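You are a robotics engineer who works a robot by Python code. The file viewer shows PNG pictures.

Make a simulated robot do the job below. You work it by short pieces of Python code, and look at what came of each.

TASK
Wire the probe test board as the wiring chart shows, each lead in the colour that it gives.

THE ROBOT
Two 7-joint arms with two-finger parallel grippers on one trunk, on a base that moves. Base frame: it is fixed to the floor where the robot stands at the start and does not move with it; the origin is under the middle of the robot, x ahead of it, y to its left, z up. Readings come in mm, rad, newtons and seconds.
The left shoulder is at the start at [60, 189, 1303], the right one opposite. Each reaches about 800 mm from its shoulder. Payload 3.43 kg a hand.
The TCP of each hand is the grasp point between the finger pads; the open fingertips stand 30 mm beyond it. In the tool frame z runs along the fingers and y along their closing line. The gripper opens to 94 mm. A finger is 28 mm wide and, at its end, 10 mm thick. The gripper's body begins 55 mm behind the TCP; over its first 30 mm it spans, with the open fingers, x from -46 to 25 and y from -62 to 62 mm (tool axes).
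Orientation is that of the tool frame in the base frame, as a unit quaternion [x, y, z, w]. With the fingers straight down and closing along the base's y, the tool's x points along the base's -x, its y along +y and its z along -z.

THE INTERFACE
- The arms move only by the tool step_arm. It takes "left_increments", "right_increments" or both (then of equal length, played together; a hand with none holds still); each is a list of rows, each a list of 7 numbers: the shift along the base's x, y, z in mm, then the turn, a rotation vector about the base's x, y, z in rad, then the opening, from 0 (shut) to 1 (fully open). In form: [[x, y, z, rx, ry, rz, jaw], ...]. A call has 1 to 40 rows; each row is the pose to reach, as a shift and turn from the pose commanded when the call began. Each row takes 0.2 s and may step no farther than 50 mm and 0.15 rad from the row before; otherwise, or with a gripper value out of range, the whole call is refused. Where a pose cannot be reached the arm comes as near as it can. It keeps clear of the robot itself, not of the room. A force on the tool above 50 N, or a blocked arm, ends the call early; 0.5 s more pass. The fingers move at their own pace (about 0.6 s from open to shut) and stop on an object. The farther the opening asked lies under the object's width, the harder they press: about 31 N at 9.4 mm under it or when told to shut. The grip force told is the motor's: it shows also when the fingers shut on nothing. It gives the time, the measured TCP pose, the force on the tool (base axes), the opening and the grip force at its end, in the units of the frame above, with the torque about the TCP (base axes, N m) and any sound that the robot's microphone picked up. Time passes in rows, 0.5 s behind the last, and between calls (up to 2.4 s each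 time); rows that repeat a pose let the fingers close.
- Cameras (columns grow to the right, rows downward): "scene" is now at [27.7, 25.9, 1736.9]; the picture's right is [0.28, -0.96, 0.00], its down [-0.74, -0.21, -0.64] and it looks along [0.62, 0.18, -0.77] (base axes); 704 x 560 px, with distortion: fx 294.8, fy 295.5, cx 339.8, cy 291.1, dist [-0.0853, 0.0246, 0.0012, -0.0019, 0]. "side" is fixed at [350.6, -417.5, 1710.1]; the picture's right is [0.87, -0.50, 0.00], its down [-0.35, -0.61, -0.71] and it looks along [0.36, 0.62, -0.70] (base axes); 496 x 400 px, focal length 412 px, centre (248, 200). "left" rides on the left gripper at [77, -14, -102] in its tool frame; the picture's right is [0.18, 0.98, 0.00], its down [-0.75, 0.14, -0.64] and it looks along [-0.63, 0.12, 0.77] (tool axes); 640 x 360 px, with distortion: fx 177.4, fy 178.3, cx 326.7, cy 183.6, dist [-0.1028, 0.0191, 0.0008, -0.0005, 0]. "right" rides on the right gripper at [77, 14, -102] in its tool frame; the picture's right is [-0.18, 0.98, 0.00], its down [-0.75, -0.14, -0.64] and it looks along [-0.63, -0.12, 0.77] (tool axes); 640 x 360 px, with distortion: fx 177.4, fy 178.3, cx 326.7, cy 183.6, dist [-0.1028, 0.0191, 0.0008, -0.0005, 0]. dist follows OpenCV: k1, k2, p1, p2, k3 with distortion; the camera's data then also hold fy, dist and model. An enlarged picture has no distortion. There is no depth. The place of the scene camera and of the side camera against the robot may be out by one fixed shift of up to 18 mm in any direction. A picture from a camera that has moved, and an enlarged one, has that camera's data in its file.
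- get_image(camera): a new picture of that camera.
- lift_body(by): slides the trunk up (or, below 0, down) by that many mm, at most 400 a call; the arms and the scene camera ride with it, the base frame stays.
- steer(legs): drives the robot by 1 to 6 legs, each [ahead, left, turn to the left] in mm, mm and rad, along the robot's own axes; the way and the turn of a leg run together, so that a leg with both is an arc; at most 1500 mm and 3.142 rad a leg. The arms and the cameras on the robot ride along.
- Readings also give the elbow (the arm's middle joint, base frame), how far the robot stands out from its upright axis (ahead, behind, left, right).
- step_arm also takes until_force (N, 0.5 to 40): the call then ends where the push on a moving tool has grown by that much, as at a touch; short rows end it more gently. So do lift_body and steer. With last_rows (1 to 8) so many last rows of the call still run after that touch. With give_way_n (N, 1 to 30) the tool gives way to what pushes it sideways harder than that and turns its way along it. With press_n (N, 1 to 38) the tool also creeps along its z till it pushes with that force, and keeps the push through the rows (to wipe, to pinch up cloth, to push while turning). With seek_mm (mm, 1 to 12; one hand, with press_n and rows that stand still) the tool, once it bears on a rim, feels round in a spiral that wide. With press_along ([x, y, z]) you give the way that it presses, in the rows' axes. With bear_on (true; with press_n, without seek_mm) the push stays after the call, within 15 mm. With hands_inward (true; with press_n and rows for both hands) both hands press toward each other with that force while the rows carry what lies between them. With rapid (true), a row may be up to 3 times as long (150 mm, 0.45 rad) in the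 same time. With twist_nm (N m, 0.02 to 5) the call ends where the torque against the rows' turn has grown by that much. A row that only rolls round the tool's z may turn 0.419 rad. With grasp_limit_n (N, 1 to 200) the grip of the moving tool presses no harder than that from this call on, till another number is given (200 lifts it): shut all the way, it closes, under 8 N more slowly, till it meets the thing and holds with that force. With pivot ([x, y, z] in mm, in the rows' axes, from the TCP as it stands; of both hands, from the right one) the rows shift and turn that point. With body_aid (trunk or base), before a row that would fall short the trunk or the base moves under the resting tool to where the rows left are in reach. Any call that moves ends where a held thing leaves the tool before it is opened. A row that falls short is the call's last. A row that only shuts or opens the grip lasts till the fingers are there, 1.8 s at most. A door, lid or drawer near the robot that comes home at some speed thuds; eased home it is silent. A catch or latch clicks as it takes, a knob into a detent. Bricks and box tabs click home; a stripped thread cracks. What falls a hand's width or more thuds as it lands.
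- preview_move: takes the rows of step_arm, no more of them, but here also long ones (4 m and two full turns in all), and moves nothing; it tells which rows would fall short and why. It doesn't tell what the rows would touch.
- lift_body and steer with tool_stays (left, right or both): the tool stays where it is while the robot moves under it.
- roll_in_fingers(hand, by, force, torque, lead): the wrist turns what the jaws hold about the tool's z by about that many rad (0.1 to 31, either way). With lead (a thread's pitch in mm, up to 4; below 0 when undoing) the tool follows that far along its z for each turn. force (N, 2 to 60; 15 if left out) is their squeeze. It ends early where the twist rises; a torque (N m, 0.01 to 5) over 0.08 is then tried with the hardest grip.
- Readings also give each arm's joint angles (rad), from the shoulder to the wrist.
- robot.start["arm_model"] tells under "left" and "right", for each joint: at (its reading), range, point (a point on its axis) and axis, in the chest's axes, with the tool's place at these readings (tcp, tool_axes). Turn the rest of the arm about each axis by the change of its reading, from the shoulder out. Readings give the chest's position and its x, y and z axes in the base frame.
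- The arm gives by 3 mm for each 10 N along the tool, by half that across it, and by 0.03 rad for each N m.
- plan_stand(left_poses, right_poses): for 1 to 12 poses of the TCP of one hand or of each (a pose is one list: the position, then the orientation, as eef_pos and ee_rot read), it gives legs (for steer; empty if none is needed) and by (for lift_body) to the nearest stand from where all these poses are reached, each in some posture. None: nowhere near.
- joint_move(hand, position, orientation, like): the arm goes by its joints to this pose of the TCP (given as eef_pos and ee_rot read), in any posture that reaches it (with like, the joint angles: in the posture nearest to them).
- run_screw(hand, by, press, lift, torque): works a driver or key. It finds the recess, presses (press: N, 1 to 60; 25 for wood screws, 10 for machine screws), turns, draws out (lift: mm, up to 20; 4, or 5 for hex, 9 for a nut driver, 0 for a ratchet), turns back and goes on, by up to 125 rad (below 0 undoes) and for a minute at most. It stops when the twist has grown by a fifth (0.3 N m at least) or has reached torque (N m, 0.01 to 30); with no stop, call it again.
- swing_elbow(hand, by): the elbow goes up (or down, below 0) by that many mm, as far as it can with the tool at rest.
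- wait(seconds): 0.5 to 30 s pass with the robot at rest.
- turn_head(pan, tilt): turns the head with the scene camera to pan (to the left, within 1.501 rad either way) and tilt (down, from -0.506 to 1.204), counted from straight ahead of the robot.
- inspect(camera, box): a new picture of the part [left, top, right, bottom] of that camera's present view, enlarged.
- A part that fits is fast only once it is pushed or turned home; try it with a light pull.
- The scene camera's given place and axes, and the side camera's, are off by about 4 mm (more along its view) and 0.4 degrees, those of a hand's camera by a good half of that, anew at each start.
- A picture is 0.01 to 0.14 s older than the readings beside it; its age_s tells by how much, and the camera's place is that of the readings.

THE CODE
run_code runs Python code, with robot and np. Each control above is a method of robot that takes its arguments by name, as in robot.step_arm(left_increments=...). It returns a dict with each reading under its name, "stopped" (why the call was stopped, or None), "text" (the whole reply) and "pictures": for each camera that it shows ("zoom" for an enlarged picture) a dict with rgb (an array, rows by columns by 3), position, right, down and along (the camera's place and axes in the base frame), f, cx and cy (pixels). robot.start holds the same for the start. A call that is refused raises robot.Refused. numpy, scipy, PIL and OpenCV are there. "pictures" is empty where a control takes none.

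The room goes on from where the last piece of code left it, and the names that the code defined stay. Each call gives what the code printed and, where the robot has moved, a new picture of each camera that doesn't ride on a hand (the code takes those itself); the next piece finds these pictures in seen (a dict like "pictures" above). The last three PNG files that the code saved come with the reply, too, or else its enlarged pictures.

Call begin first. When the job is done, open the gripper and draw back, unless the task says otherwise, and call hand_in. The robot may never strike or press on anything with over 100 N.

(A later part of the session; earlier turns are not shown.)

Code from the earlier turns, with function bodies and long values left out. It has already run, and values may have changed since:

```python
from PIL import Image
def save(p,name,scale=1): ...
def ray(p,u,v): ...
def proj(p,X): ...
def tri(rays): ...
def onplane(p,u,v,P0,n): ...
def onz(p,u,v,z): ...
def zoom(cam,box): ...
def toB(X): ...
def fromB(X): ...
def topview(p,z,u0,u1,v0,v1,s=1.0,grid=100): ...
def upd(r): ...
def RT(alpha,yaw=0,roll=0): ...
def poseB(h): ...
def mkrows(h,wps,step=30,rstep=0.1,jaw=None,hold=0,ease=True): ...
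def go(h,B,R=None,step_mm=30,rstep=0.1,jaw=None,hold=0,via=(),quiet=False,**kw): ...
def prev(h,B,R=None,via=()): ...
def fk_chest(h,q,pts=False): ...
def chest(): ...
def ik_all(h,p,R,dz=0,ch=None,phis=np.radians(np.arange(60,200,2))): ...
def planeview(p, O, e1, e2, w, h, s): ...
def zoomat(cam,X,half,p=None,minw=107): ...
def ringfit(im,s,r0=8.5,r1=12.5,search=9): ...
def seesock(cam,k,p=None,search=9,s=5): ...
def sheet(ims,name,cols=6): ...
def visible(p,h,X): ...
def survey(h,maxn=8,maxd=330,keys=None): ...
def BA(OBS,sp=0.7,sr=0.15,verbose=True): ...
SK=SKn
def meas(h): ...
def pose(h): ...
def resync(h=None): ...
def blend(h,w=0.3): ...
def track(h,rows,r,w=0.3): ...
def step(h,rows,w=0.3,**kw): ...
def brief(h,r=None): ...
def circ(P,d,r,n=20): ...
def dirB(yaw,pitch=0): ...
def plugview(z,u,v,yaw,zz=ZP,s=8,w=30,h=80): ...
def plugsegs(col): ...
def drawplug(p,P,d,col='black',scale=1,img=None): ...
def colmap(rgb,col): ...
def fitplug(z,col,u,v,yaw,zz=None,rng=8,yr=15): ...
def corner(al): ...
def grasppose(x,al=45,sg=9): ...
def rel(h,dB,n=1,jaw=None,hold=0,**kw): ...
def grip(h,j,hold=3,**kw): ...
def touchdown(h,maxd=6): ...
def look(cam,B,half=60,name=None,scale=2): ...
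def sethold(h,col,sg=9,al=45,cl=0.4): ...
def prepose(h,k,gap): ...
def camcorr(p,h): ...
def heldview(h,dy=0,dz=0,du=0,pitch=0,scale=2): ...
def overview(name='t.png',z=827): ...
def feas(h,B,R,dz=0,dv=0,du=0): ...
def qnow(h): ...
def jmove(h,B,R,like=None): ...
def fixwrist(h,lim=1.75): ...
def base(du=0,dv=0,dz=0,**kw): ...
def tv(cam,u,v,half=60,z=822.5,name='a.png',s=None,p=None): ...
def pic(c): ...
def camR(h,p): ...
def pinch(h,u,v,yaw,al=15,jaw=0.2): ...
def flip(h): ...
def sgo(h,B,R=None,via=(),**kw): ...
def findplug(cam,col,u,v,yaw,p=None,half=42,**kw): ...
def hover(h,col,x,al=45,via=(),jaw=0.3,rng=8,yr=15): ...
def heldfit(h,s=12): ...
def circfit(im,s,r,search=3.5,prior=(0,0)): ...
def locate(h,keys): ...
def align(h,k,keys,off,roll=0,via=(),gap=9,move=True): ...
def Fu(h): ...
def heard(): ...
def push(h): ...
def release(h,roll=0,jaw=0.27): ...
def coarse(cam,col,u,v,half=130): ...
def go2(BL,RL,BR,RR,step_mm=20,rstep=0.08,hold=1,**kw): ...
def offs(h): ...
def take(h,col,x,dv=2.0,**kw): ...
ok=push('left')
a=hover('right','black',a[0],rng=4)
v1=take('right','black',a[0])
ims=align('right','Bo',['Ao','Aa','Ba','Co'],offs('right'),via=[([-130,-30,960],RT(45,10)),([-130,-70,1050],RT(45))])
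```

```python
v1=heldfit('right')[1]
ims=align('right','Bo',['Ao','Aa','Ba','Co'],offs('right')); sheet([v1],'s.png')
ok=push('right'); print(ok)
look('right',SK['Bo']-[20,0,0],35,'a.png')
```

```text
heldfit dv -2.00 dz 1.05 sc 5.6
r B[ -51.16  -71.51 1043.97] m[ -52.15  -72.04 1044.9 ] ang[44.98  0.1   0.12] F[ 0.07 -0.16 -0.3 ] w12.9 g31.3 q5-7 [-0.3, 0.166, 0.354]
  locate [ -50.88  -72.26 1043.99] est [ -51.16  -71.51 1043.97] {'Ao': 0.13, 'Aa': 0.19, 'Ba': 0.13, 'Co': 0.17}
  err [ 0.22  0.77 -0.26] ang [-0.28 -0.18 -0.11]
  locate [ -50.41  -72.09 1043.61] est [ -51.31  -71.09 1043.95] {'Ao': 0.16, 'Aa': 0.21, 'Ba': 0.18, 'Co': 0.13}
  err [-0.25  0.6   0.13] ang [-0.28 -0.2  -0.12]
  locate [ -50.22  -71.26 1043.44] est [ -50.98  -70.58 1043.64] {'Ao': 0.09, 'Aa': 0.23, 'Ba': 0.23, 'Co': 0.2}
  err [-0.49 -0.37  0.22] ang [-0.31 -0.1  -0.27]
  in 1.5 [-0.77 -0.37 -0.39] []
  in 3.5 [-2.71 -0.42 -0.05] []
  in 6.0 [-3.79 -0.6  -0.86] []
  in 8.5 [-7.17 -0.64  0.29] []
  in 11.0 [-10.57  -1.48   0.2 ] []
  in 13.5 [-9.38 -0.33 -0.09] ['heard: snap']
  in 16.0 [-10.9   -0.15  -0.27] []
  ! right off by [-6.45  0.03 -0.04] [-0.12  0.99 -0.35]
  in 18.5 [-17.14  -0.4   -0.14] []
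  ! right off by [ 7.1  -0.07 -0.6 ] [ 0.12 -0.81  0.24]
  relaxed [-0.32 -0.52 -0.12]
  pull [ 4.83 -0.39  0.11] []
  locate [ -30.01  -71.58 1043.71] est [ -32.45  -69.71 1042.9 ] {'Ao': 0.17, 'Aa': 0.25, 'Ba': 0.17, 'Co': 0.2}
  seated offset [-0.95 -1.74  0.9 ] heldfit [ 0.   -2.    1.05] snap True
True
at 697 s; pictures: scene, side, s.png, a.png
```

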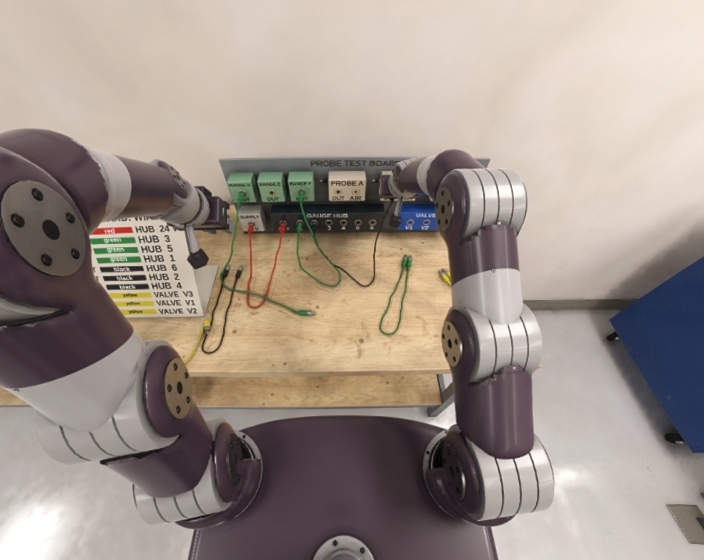

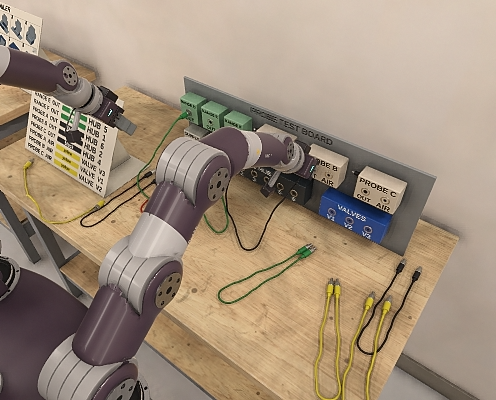

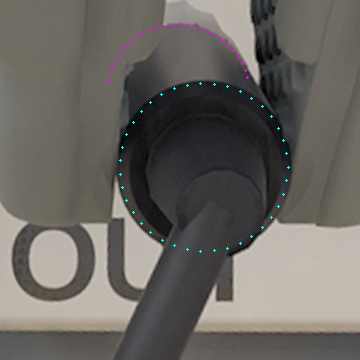

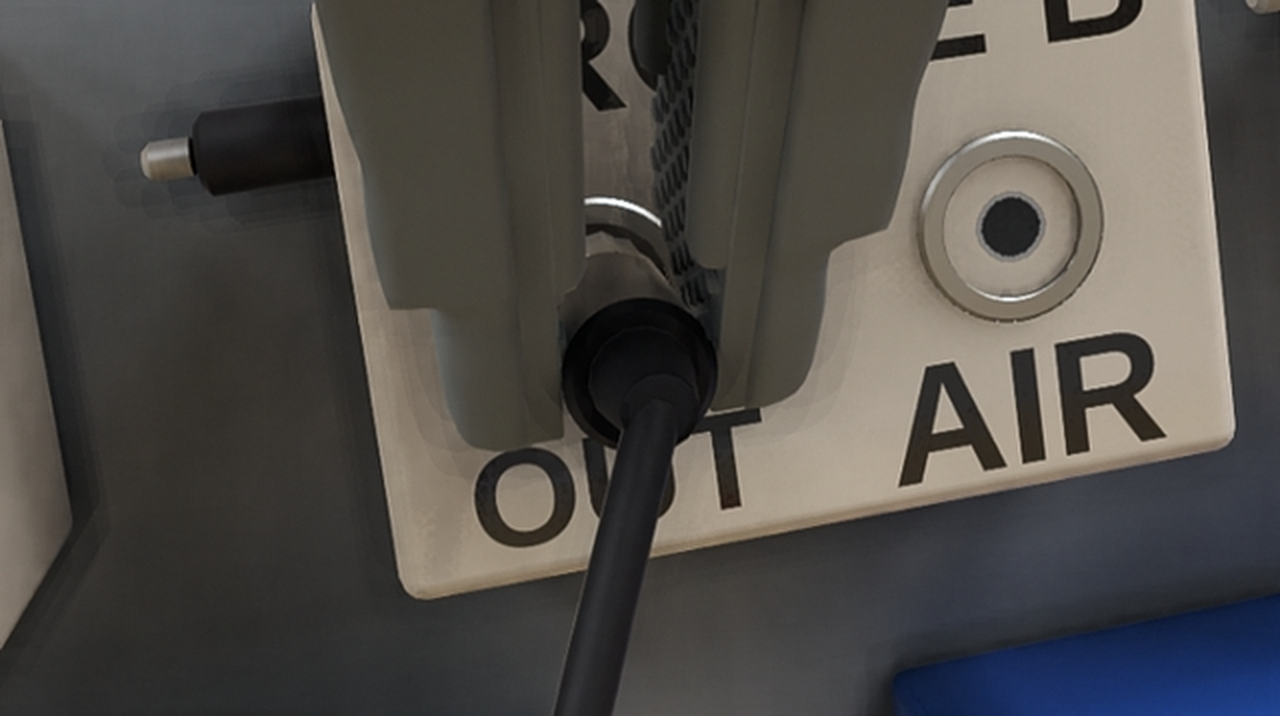

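```python
release('right'); sgo('right',[-220,-230,1120],RT(35,0))
c=coarse('scene','green',-285,160,70)
print(feas('left',[-285,180,851],RT(45,-90)),qnow('left'))
a=hover('left','green',c[0],via=[([-290,260,1020],RT(35,-50))],jaw=0.3); sheet([a[2]],'s.png')
look('side',[-130,100,900],190,'a.png')
```

```text
r B[-105.26  -70.59 1113.74] m[-103.87  -70.92 1112.9 ] ang[44.93  0.01  0.12] F[-0.95  0.83  0.1 ] w25.1 g0.1 q5-7 [-0.288, 0.225, 0.349]
r B[-220.01 -229.85 1120.27] m[-220.04 -229.51 1120.9 ] ang[35.02  0.03 -0.08] F[-0.05 -0.63  0.  ] w25.1 g0.1 q5-7 [0.466, 0.417, -0.707]
  coarse [-280.11  179.03  -90.  ] 0.58
(138, 164) [ 0.21  0.28 -0.26  2.18  0.34  0.36 -0.49]
l B[-280.37  187.78  910.34] m[-280.99  187.63  909.  ] ang[ 45.02 -90.02  -0.04] F[ 0.63 -0.09 -0.38] w28.5 g0.1 q5-7 [1.063, 0.925, -2.634]
  find left green [-279.86  176.73  -92.8 ] 0.87
at 707 s; pictures: scene, side, s.png, a.png
```

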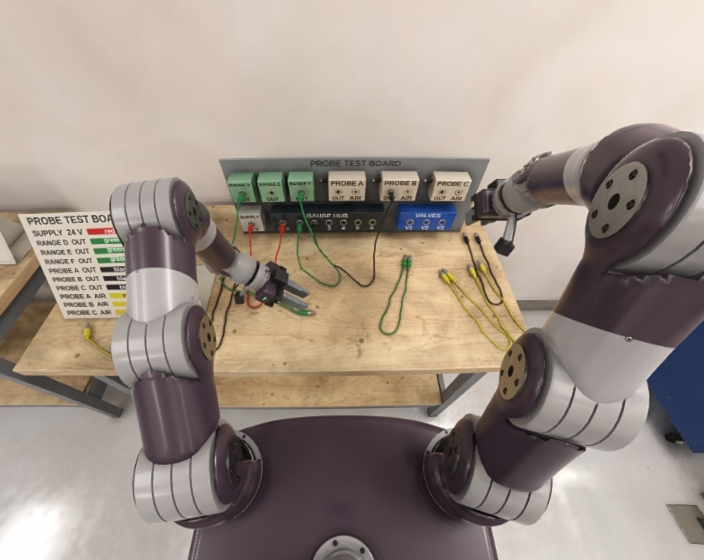

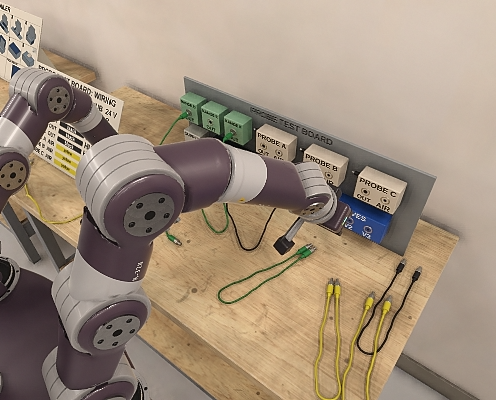

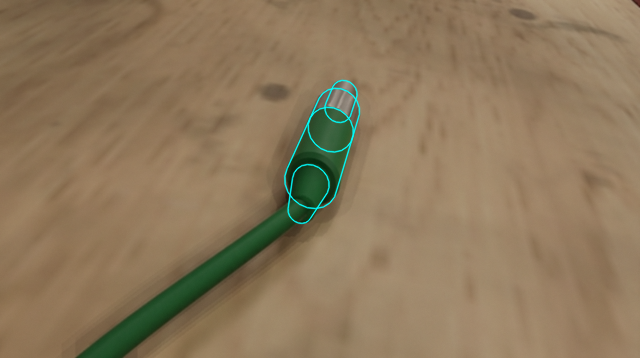

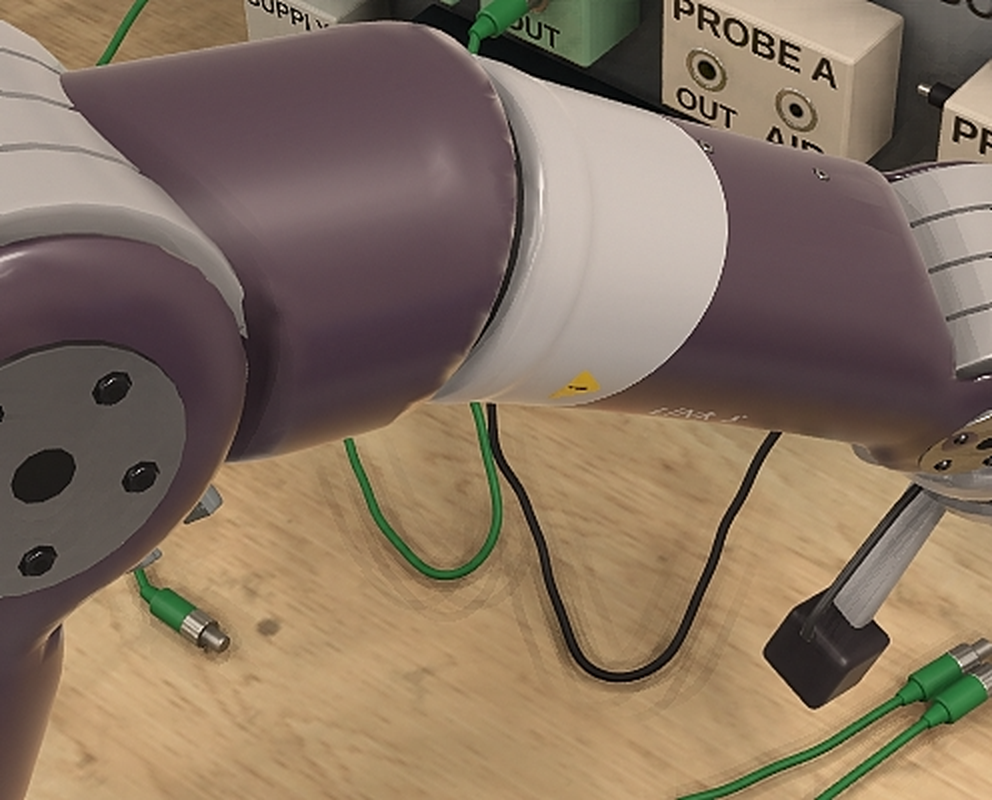

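```python
v1=take('left','green',a[0],dv=1.5)
sgo('left',[-230,90,980],RT(45,0),via=[([-280,150,960],RT(45,-50))],step_mm=15)
ims=align('left','H3',['H1','H2','H4','H5'],offs('left'),via=[([-130,75,960],RT(45))]); sheet(ims+[v1],'s.png')
look('left',SK['H3']-[20,0,0],60,'a.png')
```

```text
touch True 0.3
l B[-279.51  191.83  891.81] m[-279.97  192.94  892.6 ] ang[ 45.1  -92.72  -0.03] F[0.52 0.22 0.5 ] w13.2 g30.7 q5-7 [1.033, 0.937, -2.662]
  heldfit dv -1.20 dz 2.05 sc 4.9
Traceback (most recent call last):
  File "code92", line 3, in <module>
    sgo('left',[-230,90,980],RT(45,0),via=[([-280,150,960],RT(45,-50))],step_mm=15)
    ~~~^^^^^^^^^^^^^^^^^^^^^^^^^^^^^^^^^^^^^^^^^^^^^^^^^^^^^^^^^^^^^^^^^^^^^^^^^^^^
  File "code56", line 12, in sgo
    if 'every row is in reach' not in t: raise Exception(t)
                                         ^^^^^^^^^^^^^^^^^^
Exception: left hand would fall short: row 5, 6 (row 5: joint 5, 7 at its end (1 is at the shoulder); short by 14.0 mm and 0.157 rad; another posture of the arm reaches the last pose; with body_aid the robot looks for a place from which the rows are in reach)
at 715 s; pictures: scene, side, 1031_zoom.png
```

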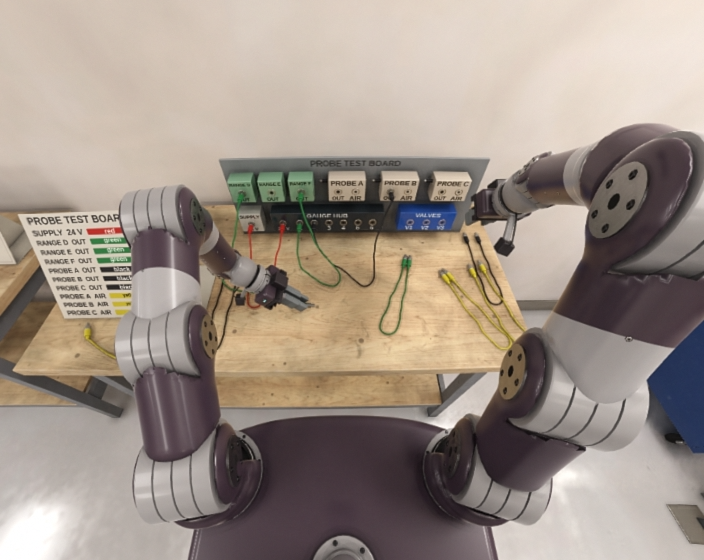

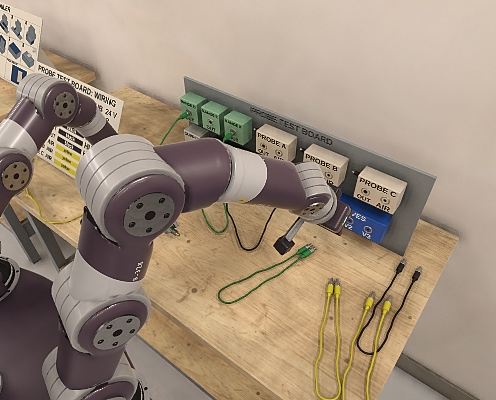

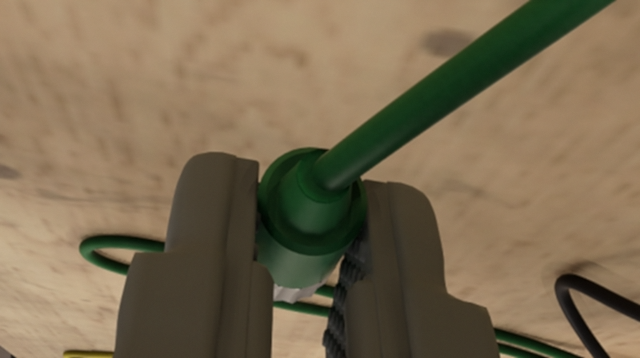

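```python
sgo('left',[-230,90,1000],RT(22,0),via=[([-270,150,960],RT(25,-60))],step_mm=15)
ims=align('left','H3',['H1','H2','H4','H5'],offs('left'),via=[([-150,75,975],RT(45))]); sheet(ims+[v1],'s.png')
look('left',SK['H3']-[20,0,0],60,'a.png')
```

```text
l B[-229.75   90.07 1000.03] m[-229.17   90.22 1000.1 ] ang[21.99  0.   -0.01] F[ 0.3  0.2 -0.9] w13.1 g30.8 q5-7 [-0.391, 0.428, 0.764]
l B[-50.45 107.93 927.39] m[-49.53 107.47 926.6 ] ang[45.02  0.   -0.03] F[ 0.02  0.21 -0.39] w13.1 g30.9 q5-7 [-1.494, 0.216, 1.717]
  drop H2 2.37
  locate [-50.12 106.44 926.23] est [-50.45 107.93 927.39] {'H1': 0.18, 'H4': 0.1, 'H5': 0.2}
  err [-0.73  1.68  1.48] ang [ 0.05  0.02 -0.03]
  locate [-50.23 107.9  927.57] est [-50.22 109.89 928.34] {'H1': 0.12, 'H2': 0.22, 'H4': 0.13, 'H5': 0.11}
  err [-0.59  0.24  0.22] ang [ 0.15 -0.07 -0.06]
at 724 s; pictures: scene, side, s.png, a.png
```

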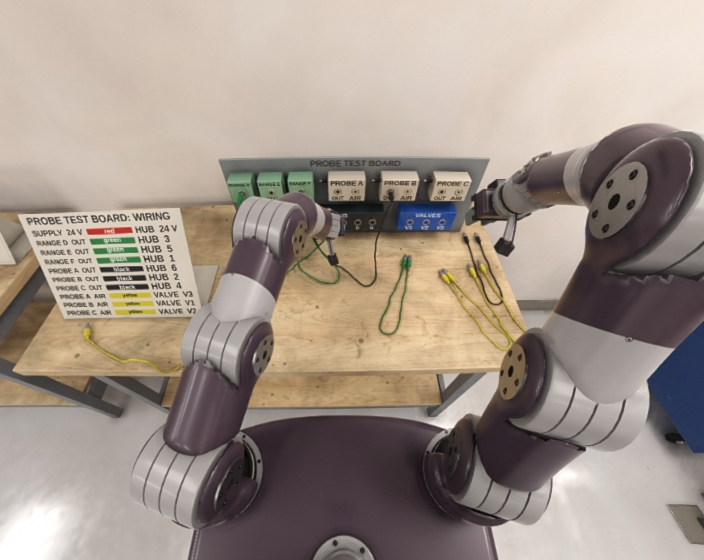

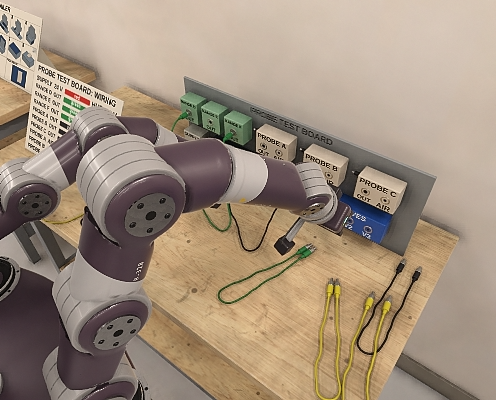

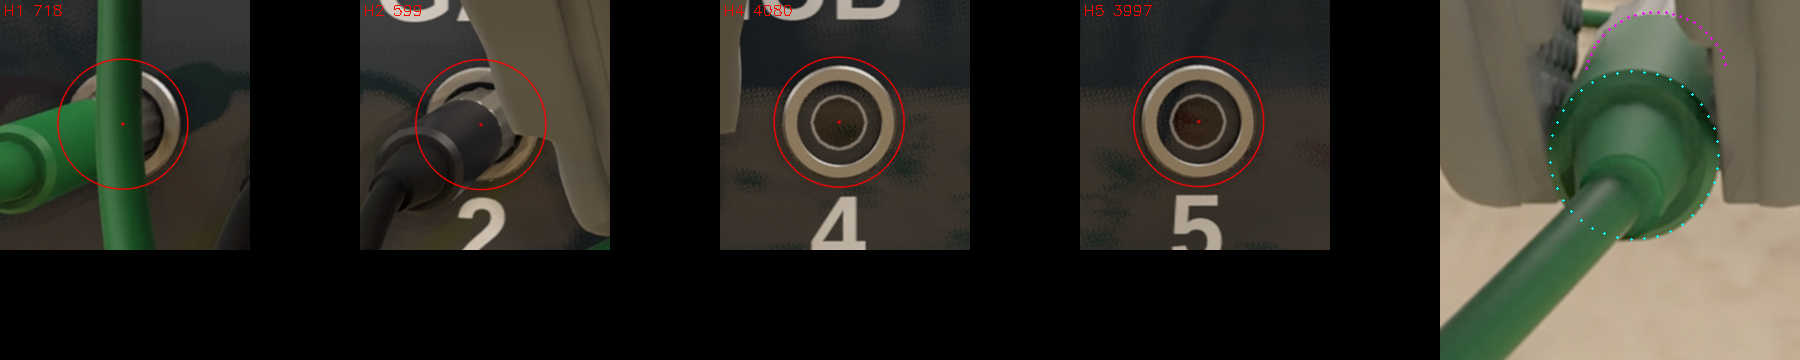

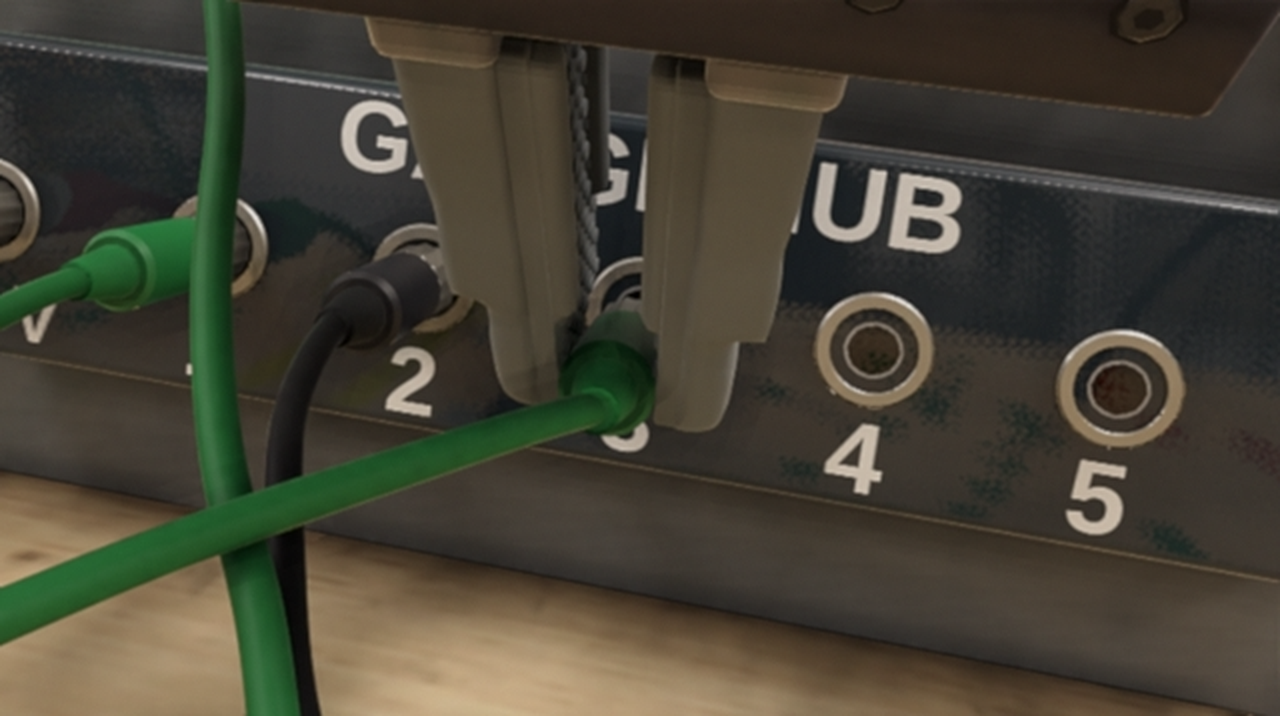

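```python
ok=push('left')
print(ok)
```

```text
in 1.5 [-1.78 -0.13 -0.06] []
  in 3.5 [-3.48 -0.29 -0.49] []
  in 6.0 [-4.58 -0.51 -0.73] []
  in 8.5 [-8.56 -0.16  0.66] []
  ! left off by [-5.15 -0.48  0.56] [ 0.14  0.56 -0.09]
  in 11.0 [-11.29  -0.29   1.5 ] []
  in 13.5 [-8.95  0.08  0.15] ['heard: snap']
  in 16.0 [-12.03  -0.64   1.25] []
  relaxed [-3.   -1.99 -0.47]
  pull [ 1.73 -0.91  0.16] []
  locate [-32.44 108.   927.91] est [-33.51 109.81 929.3 ] {'H1': 0.04, 'H2': 0.07, 'H4': 0.11, 'H5': 0.09}
  seated offset [ 1.58 -0.99  1.09] heldfit [ 0.   -1.2   2.05] snap True
True
at 738 s; pictures: scene, side, 1065_zoom.png, 1066_zoom.png, 1067_zoom.png
```

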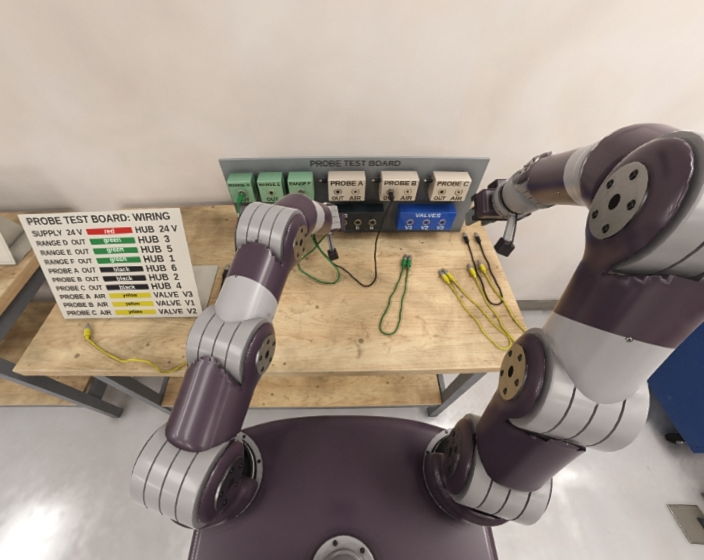

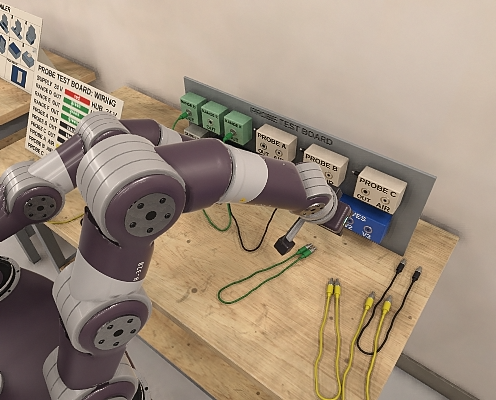

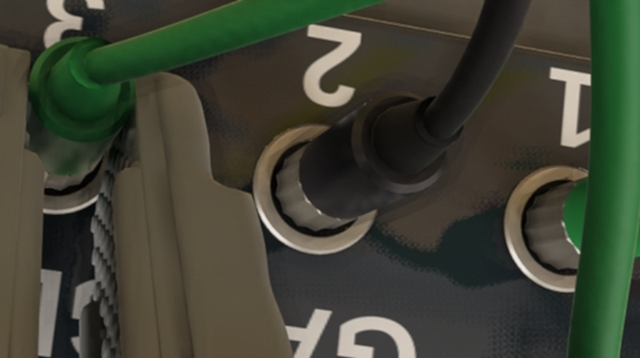

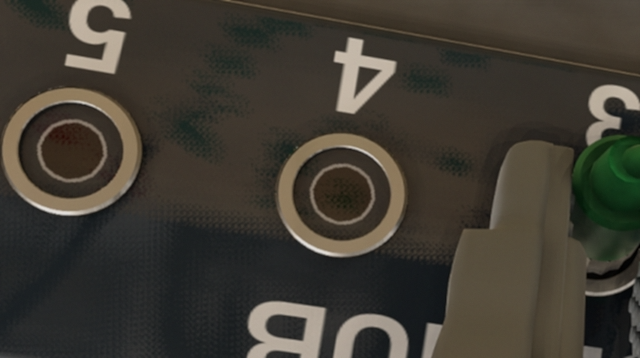

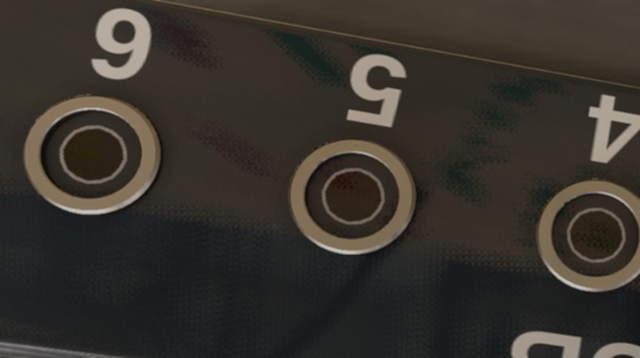

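```python
release('left')
import inspect as _ins
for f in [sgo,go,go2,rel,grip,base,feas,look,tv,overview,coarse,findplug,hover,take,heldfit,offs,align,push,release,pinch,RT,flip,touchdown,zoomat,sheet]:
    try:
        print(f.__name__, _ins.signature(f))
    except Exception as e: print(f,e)
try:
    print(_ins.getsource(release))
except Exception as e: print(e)
brief()
overview()
```

```text
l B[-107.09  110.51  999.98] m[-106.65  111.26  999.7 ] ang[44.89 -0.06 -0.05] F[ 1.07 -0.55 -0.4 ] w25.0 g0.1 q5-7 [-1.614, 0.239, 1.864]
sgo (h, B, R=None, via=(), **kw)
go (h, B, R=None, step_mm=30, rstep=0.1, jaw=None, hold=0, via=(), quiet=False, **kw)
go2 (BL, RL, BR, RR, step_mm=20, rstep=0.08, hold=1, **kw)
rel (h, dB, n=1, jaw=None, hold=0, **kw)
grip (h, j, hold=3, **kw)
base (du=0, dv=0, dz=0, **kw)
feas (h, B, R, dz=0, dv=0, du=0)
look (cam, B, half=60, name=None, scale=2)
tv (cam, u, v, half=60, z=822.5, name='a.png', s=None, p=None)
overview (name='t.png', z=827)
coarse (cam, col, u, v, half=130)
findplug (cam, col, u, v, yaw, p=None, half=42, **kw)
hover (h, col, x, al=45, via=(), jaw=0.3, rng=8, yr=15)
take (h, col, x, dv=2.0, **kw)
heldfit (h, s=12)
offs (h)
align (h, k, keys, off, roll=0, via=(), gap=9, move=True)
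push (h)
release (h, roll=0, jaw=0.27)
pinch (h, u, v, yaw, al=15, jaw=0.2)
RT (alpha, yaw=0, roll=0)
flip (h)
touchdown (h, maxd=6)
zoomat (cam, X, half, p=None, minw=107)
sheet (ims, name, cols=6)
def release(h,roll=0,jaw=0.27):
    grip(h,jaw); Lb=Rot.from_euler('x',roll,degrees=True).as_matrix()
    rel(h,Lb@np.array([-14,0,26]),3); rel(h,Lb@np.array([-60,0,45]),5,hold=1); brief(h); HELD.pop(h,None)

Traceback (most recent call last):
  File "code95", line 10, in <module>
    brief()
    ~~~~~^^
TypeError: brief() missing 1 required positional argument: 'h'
at 742 s; pictures: scene, side
```

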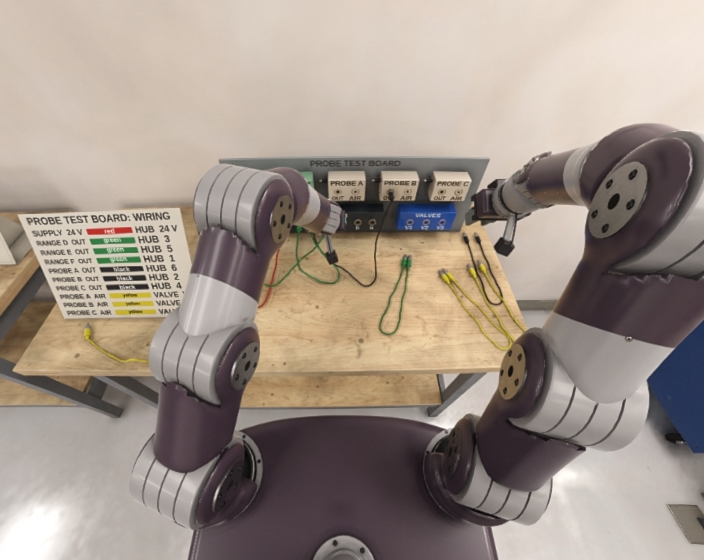

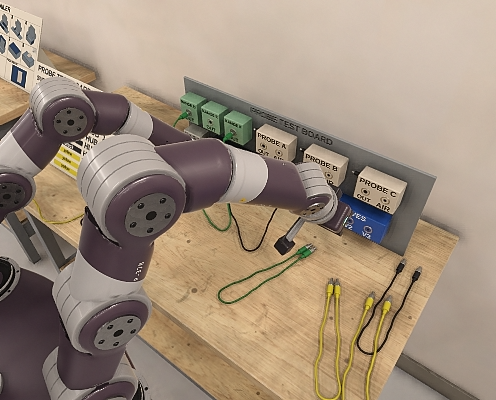

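```python
sgo('left',[-230,190,1060],RT(35,0),hold=1)
print(feas('right',[-200,-125,900],RT(15,-10)))
sgo('right',[-205,-125,940],RT(15,-10),jaw=0.13,hold=2)
tv('right',-170,-125,110,name='a.png')
overview()
```

```text
l B[-229.93  189.7  1059.97] m[-229.75  188.99 1059.9 ] ang[34.99 -0.06 -0.01] F[-0.02  0.22  0.4 ] w25.0 g0.1 q5-7 [-0.778, 0.173, 0.949]
(120, 146)
r B[-205.35 -124.49  940.36] m[-206.17 -123.31  941.2 ] ang[14.96 -9.99 -0.08] F[ 0.44  0.36 -0.18] w12.0 g0.0 q5-7 [-0.127, 0.396, 0.283]
at 745 s; pictures: scene, side, a.png, t.png
```

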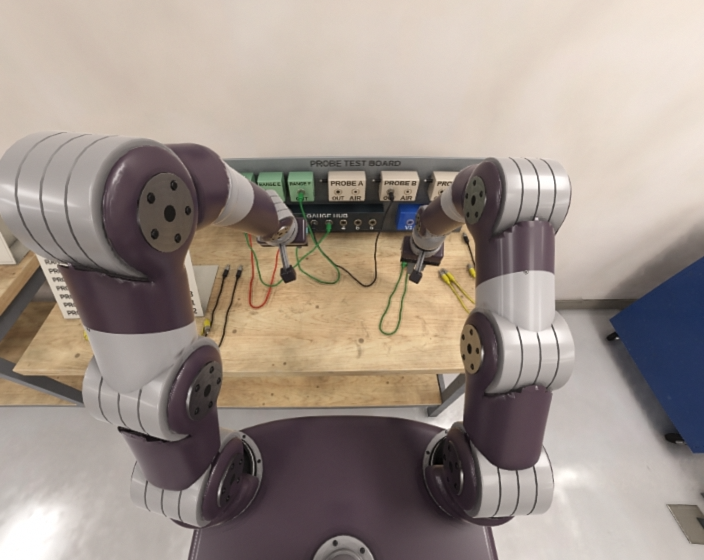

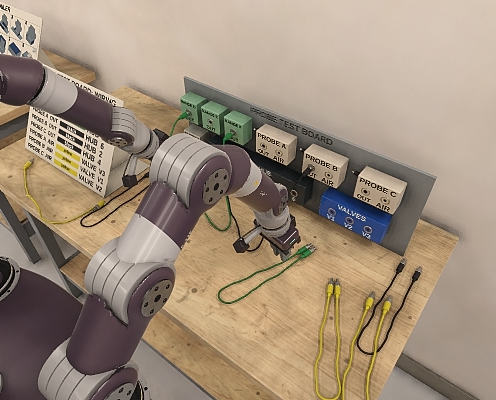

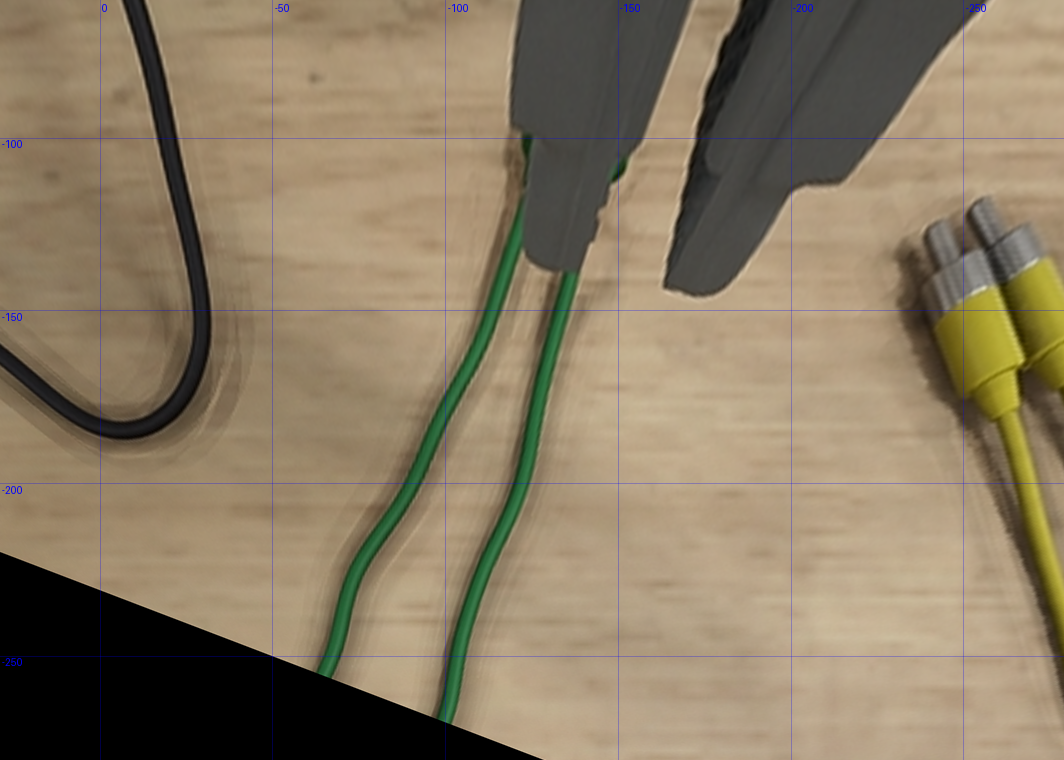

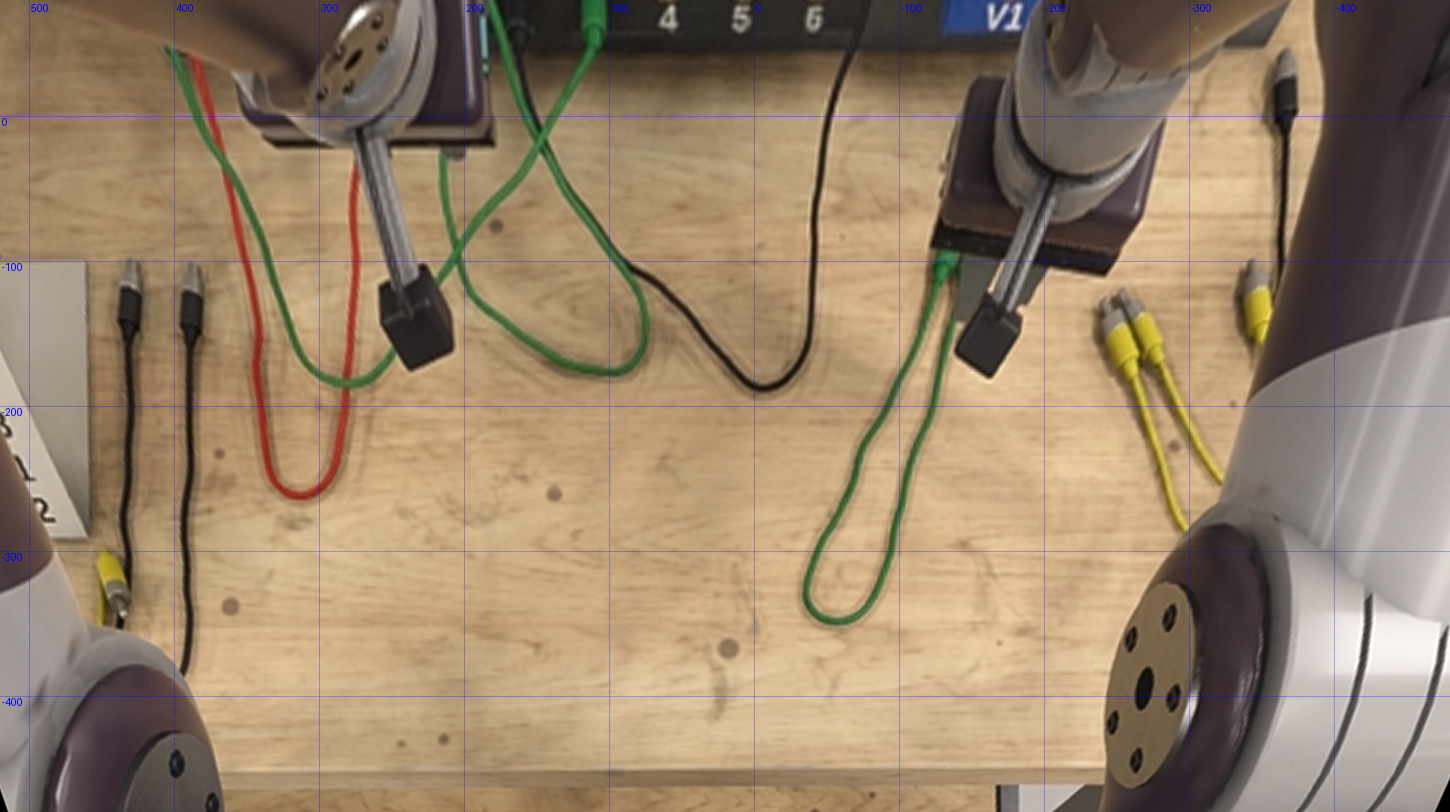

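```python
pinch('right',-183,-98,-25,al=15,jaw=0.14)
tv('right',-150,-110,80,name='a.png')
```

```text
r B[-180.63  -99.14  854.98] m[-179.96  -99.54  854.  ] ang[ 15.02 -24.93  -0.08] F[ 0.3  0.2 -0.9] w13.5 g0.0 q5-7 [-0.384, 0.358, 0.86]
touch True 0.9987585798925238
r B[-180.3   -99.57  853.53] m[-180.07  -99.82  853.5 ] ang[ 15.04 -24.85  -0.19] F[0.02 0.15 0.09] w3.8 g31.0 q5-7 [-0.387, 0.353, 0.86]
at 751 s; pictures: scene, side, a.png
```

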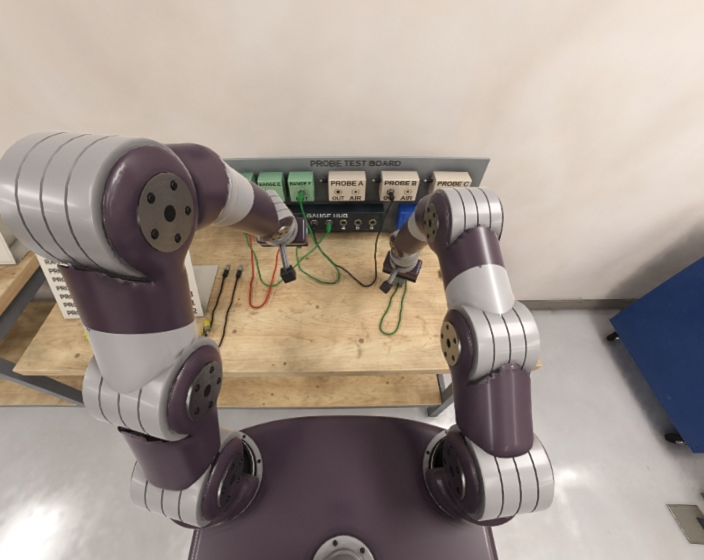

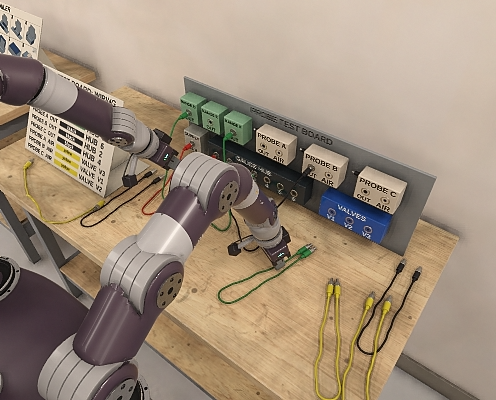

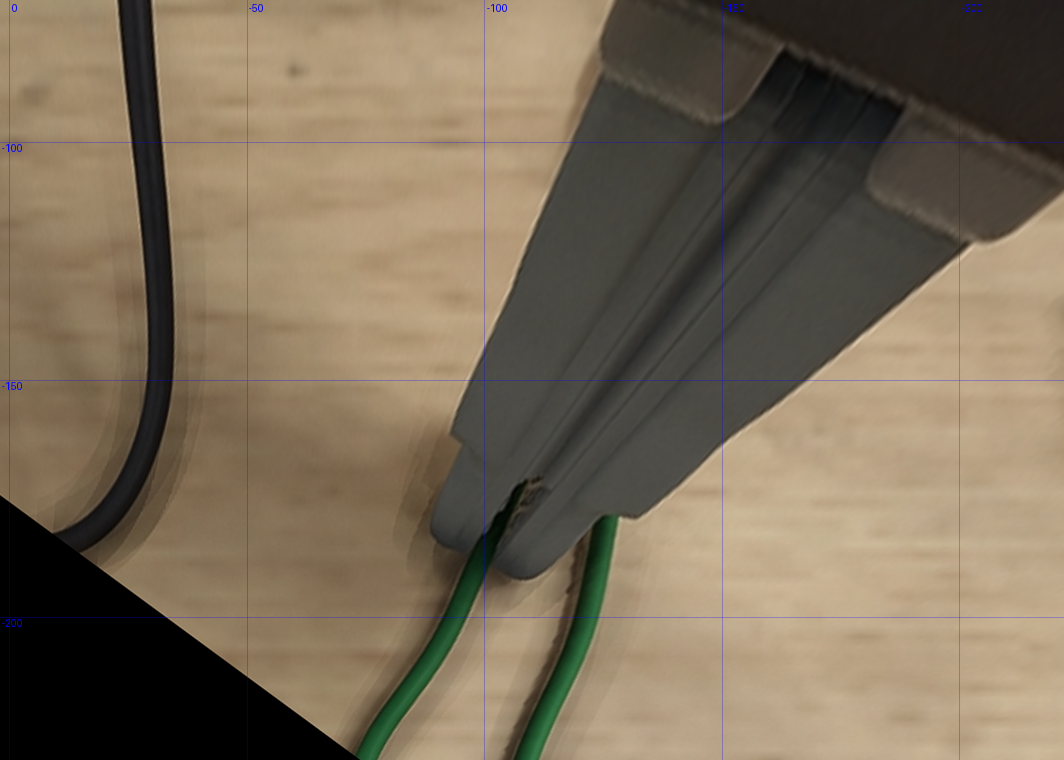

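```python
rel('right',[0,0,2],1)
sgo('right',[-210,-68,855.5],RT(15,-3),step_mm=8,rstep=0.06,hold=1)
look('side',[-150,-110,825],120,name='b.png')
rel('right',[0,0,-1.5],1)
grip('right',0.14)
rel('right',[-10,0,40],3); sgo('right',[-230,-140,940],RT(40,-10),jaw=0.3,hold=2)
tv('right',-150,-110,100,name='a.png')
```

```text
r B[-209.79  -67.67  855.77] m[-209.29  -66.91  856.4 ] ang[15.01 -2.98 -0.01] F[-0.22  0.52  0.  ] w3.8 g30.7 q5-7 [-0.218, 0.201, 0.372]
r B[-229.82 -139.57  939.88] m[-229.4  -138.57  939.6 ] ang[40.01 -9.97  0.05] F[ 0.04 -0.46 -0.01] w27.8 g0.1 q5-7 [-1.454, 0.098, 1.576]
at 759 s; pictures: scene, side, b.png, a.png
```

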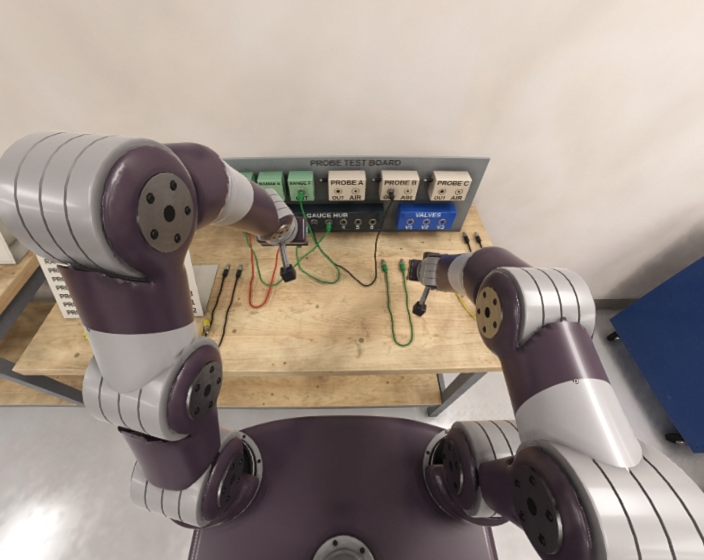

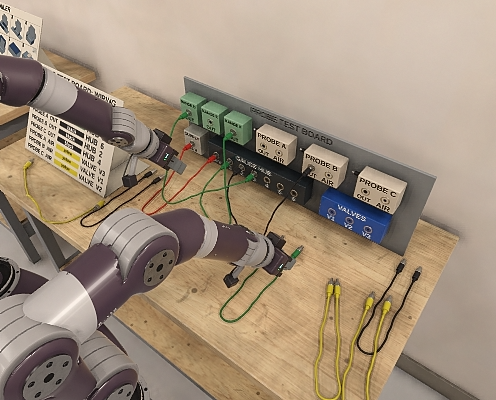

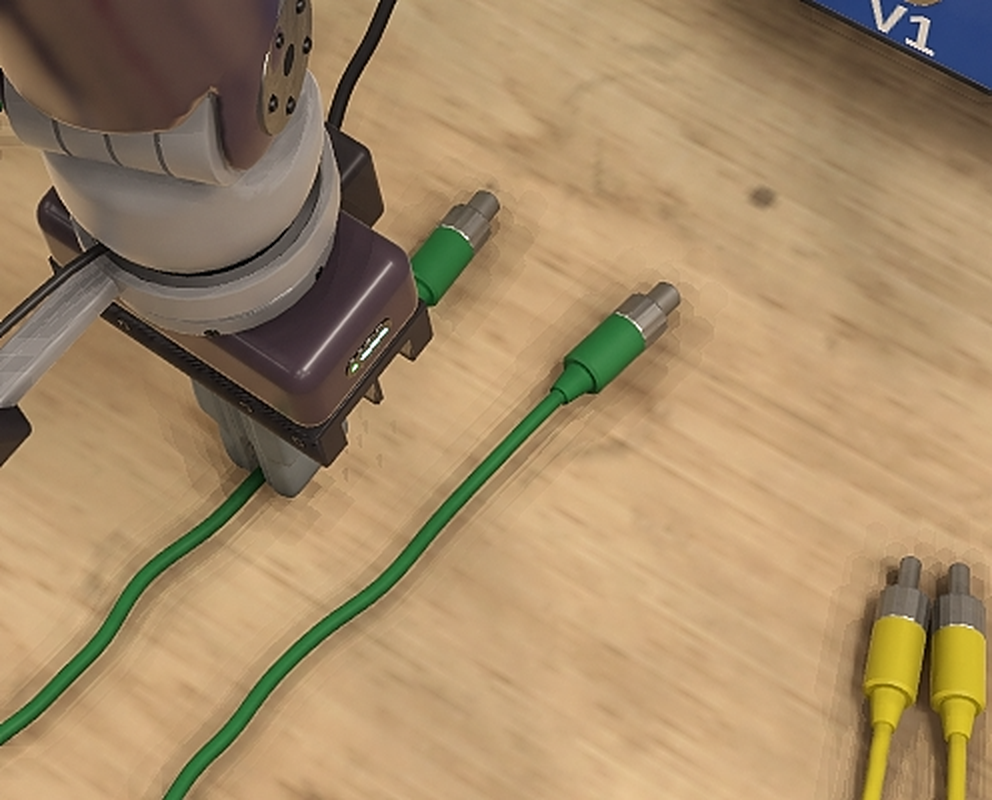

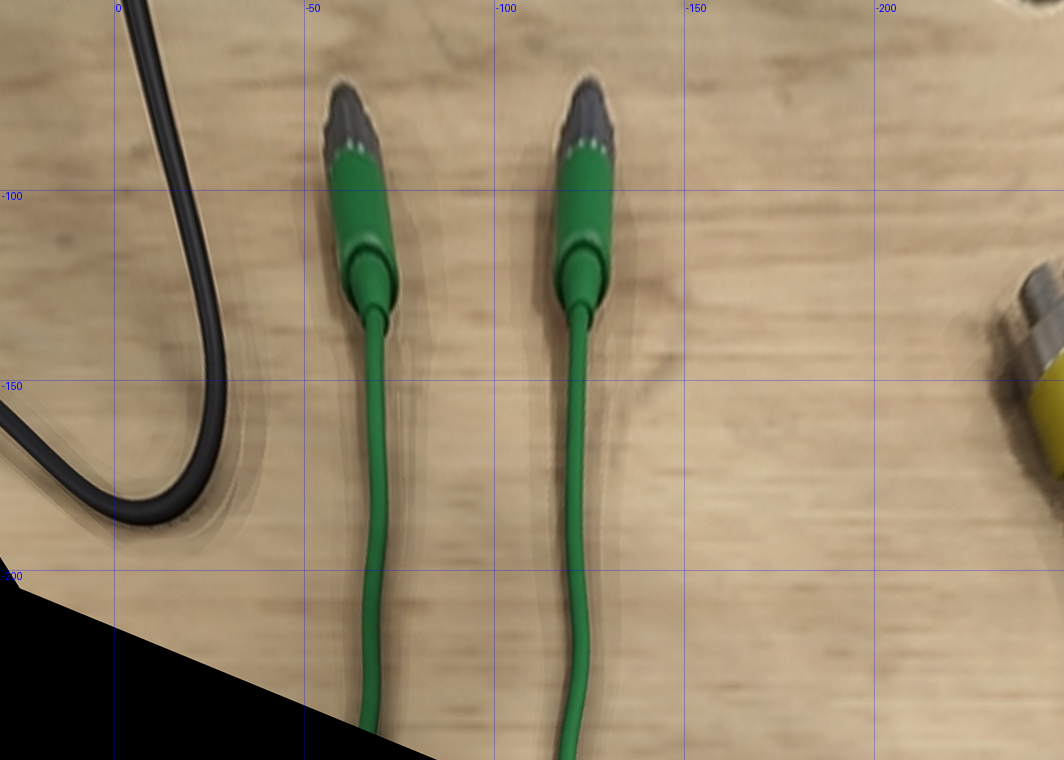

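```python
base(dv=-76)
x,q,im=hover('right','green',[-104,-124,-2],rng=10)
Image.fromarray(im).save('a.png')
xr=x
```

```text
steer None
base [-744.6     2.18 1115.4 ] 0.388
l B[-230.17  115.21 1059.3 ] m[-230.17  115.21 1059.3 ] ang[35.07 -0.34 -0.13] F[-0.07 -0.07  0.03] w25.0 g0.2 q5-7 [-0.752, 0.178, 0.923]
r B[-229.08 -214.49  939.5 ] m[-229.08 -214.49  939.5 ] ang[40.02 -9.9   0.16] F[-0.01  0.1   0.03] w27.8 g0.1 q5-7 [-1.454, 0.098, 1.576]
r B[-113.03 -123.71  911.24] m[-113.56 -123.74  912.  ] ang[44.99 -1.98  0.02] F[0.82 0.29 0.06] w27.8 g0.1 q5-7 [-1.386, 0.138, 1.524]
  find right green [   9.67 -209.    -88.33] 0.0
at 767 s; pictures: scene, side, a.png
```

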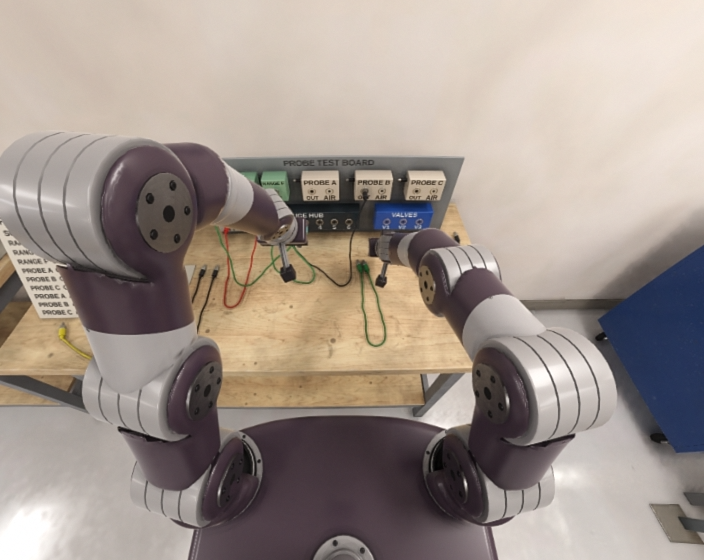

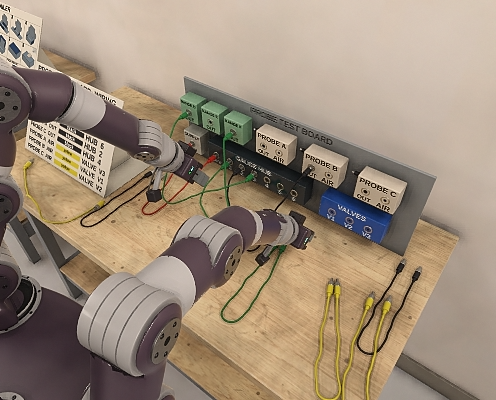

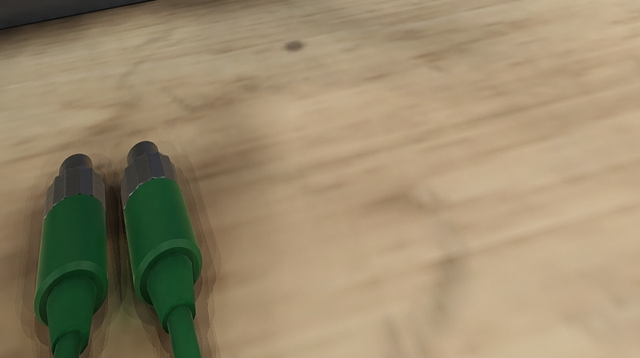

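```python
sgo('right',[-240,-140,930],RT(30,0),hold=2)
tv('right',-170,-90,100,name='a.png')
```

```text
r B[-240.06 -139.95  930.09] m[-240.2  -139.83  930.3 ] ang[30.    0.07  0.11] F[-0.95  0.    0.39] w27.8 g0.0 q5-7 [-1.208, 0.065, 1.323]
at 768 s; pictures: scene, side, a.png
```

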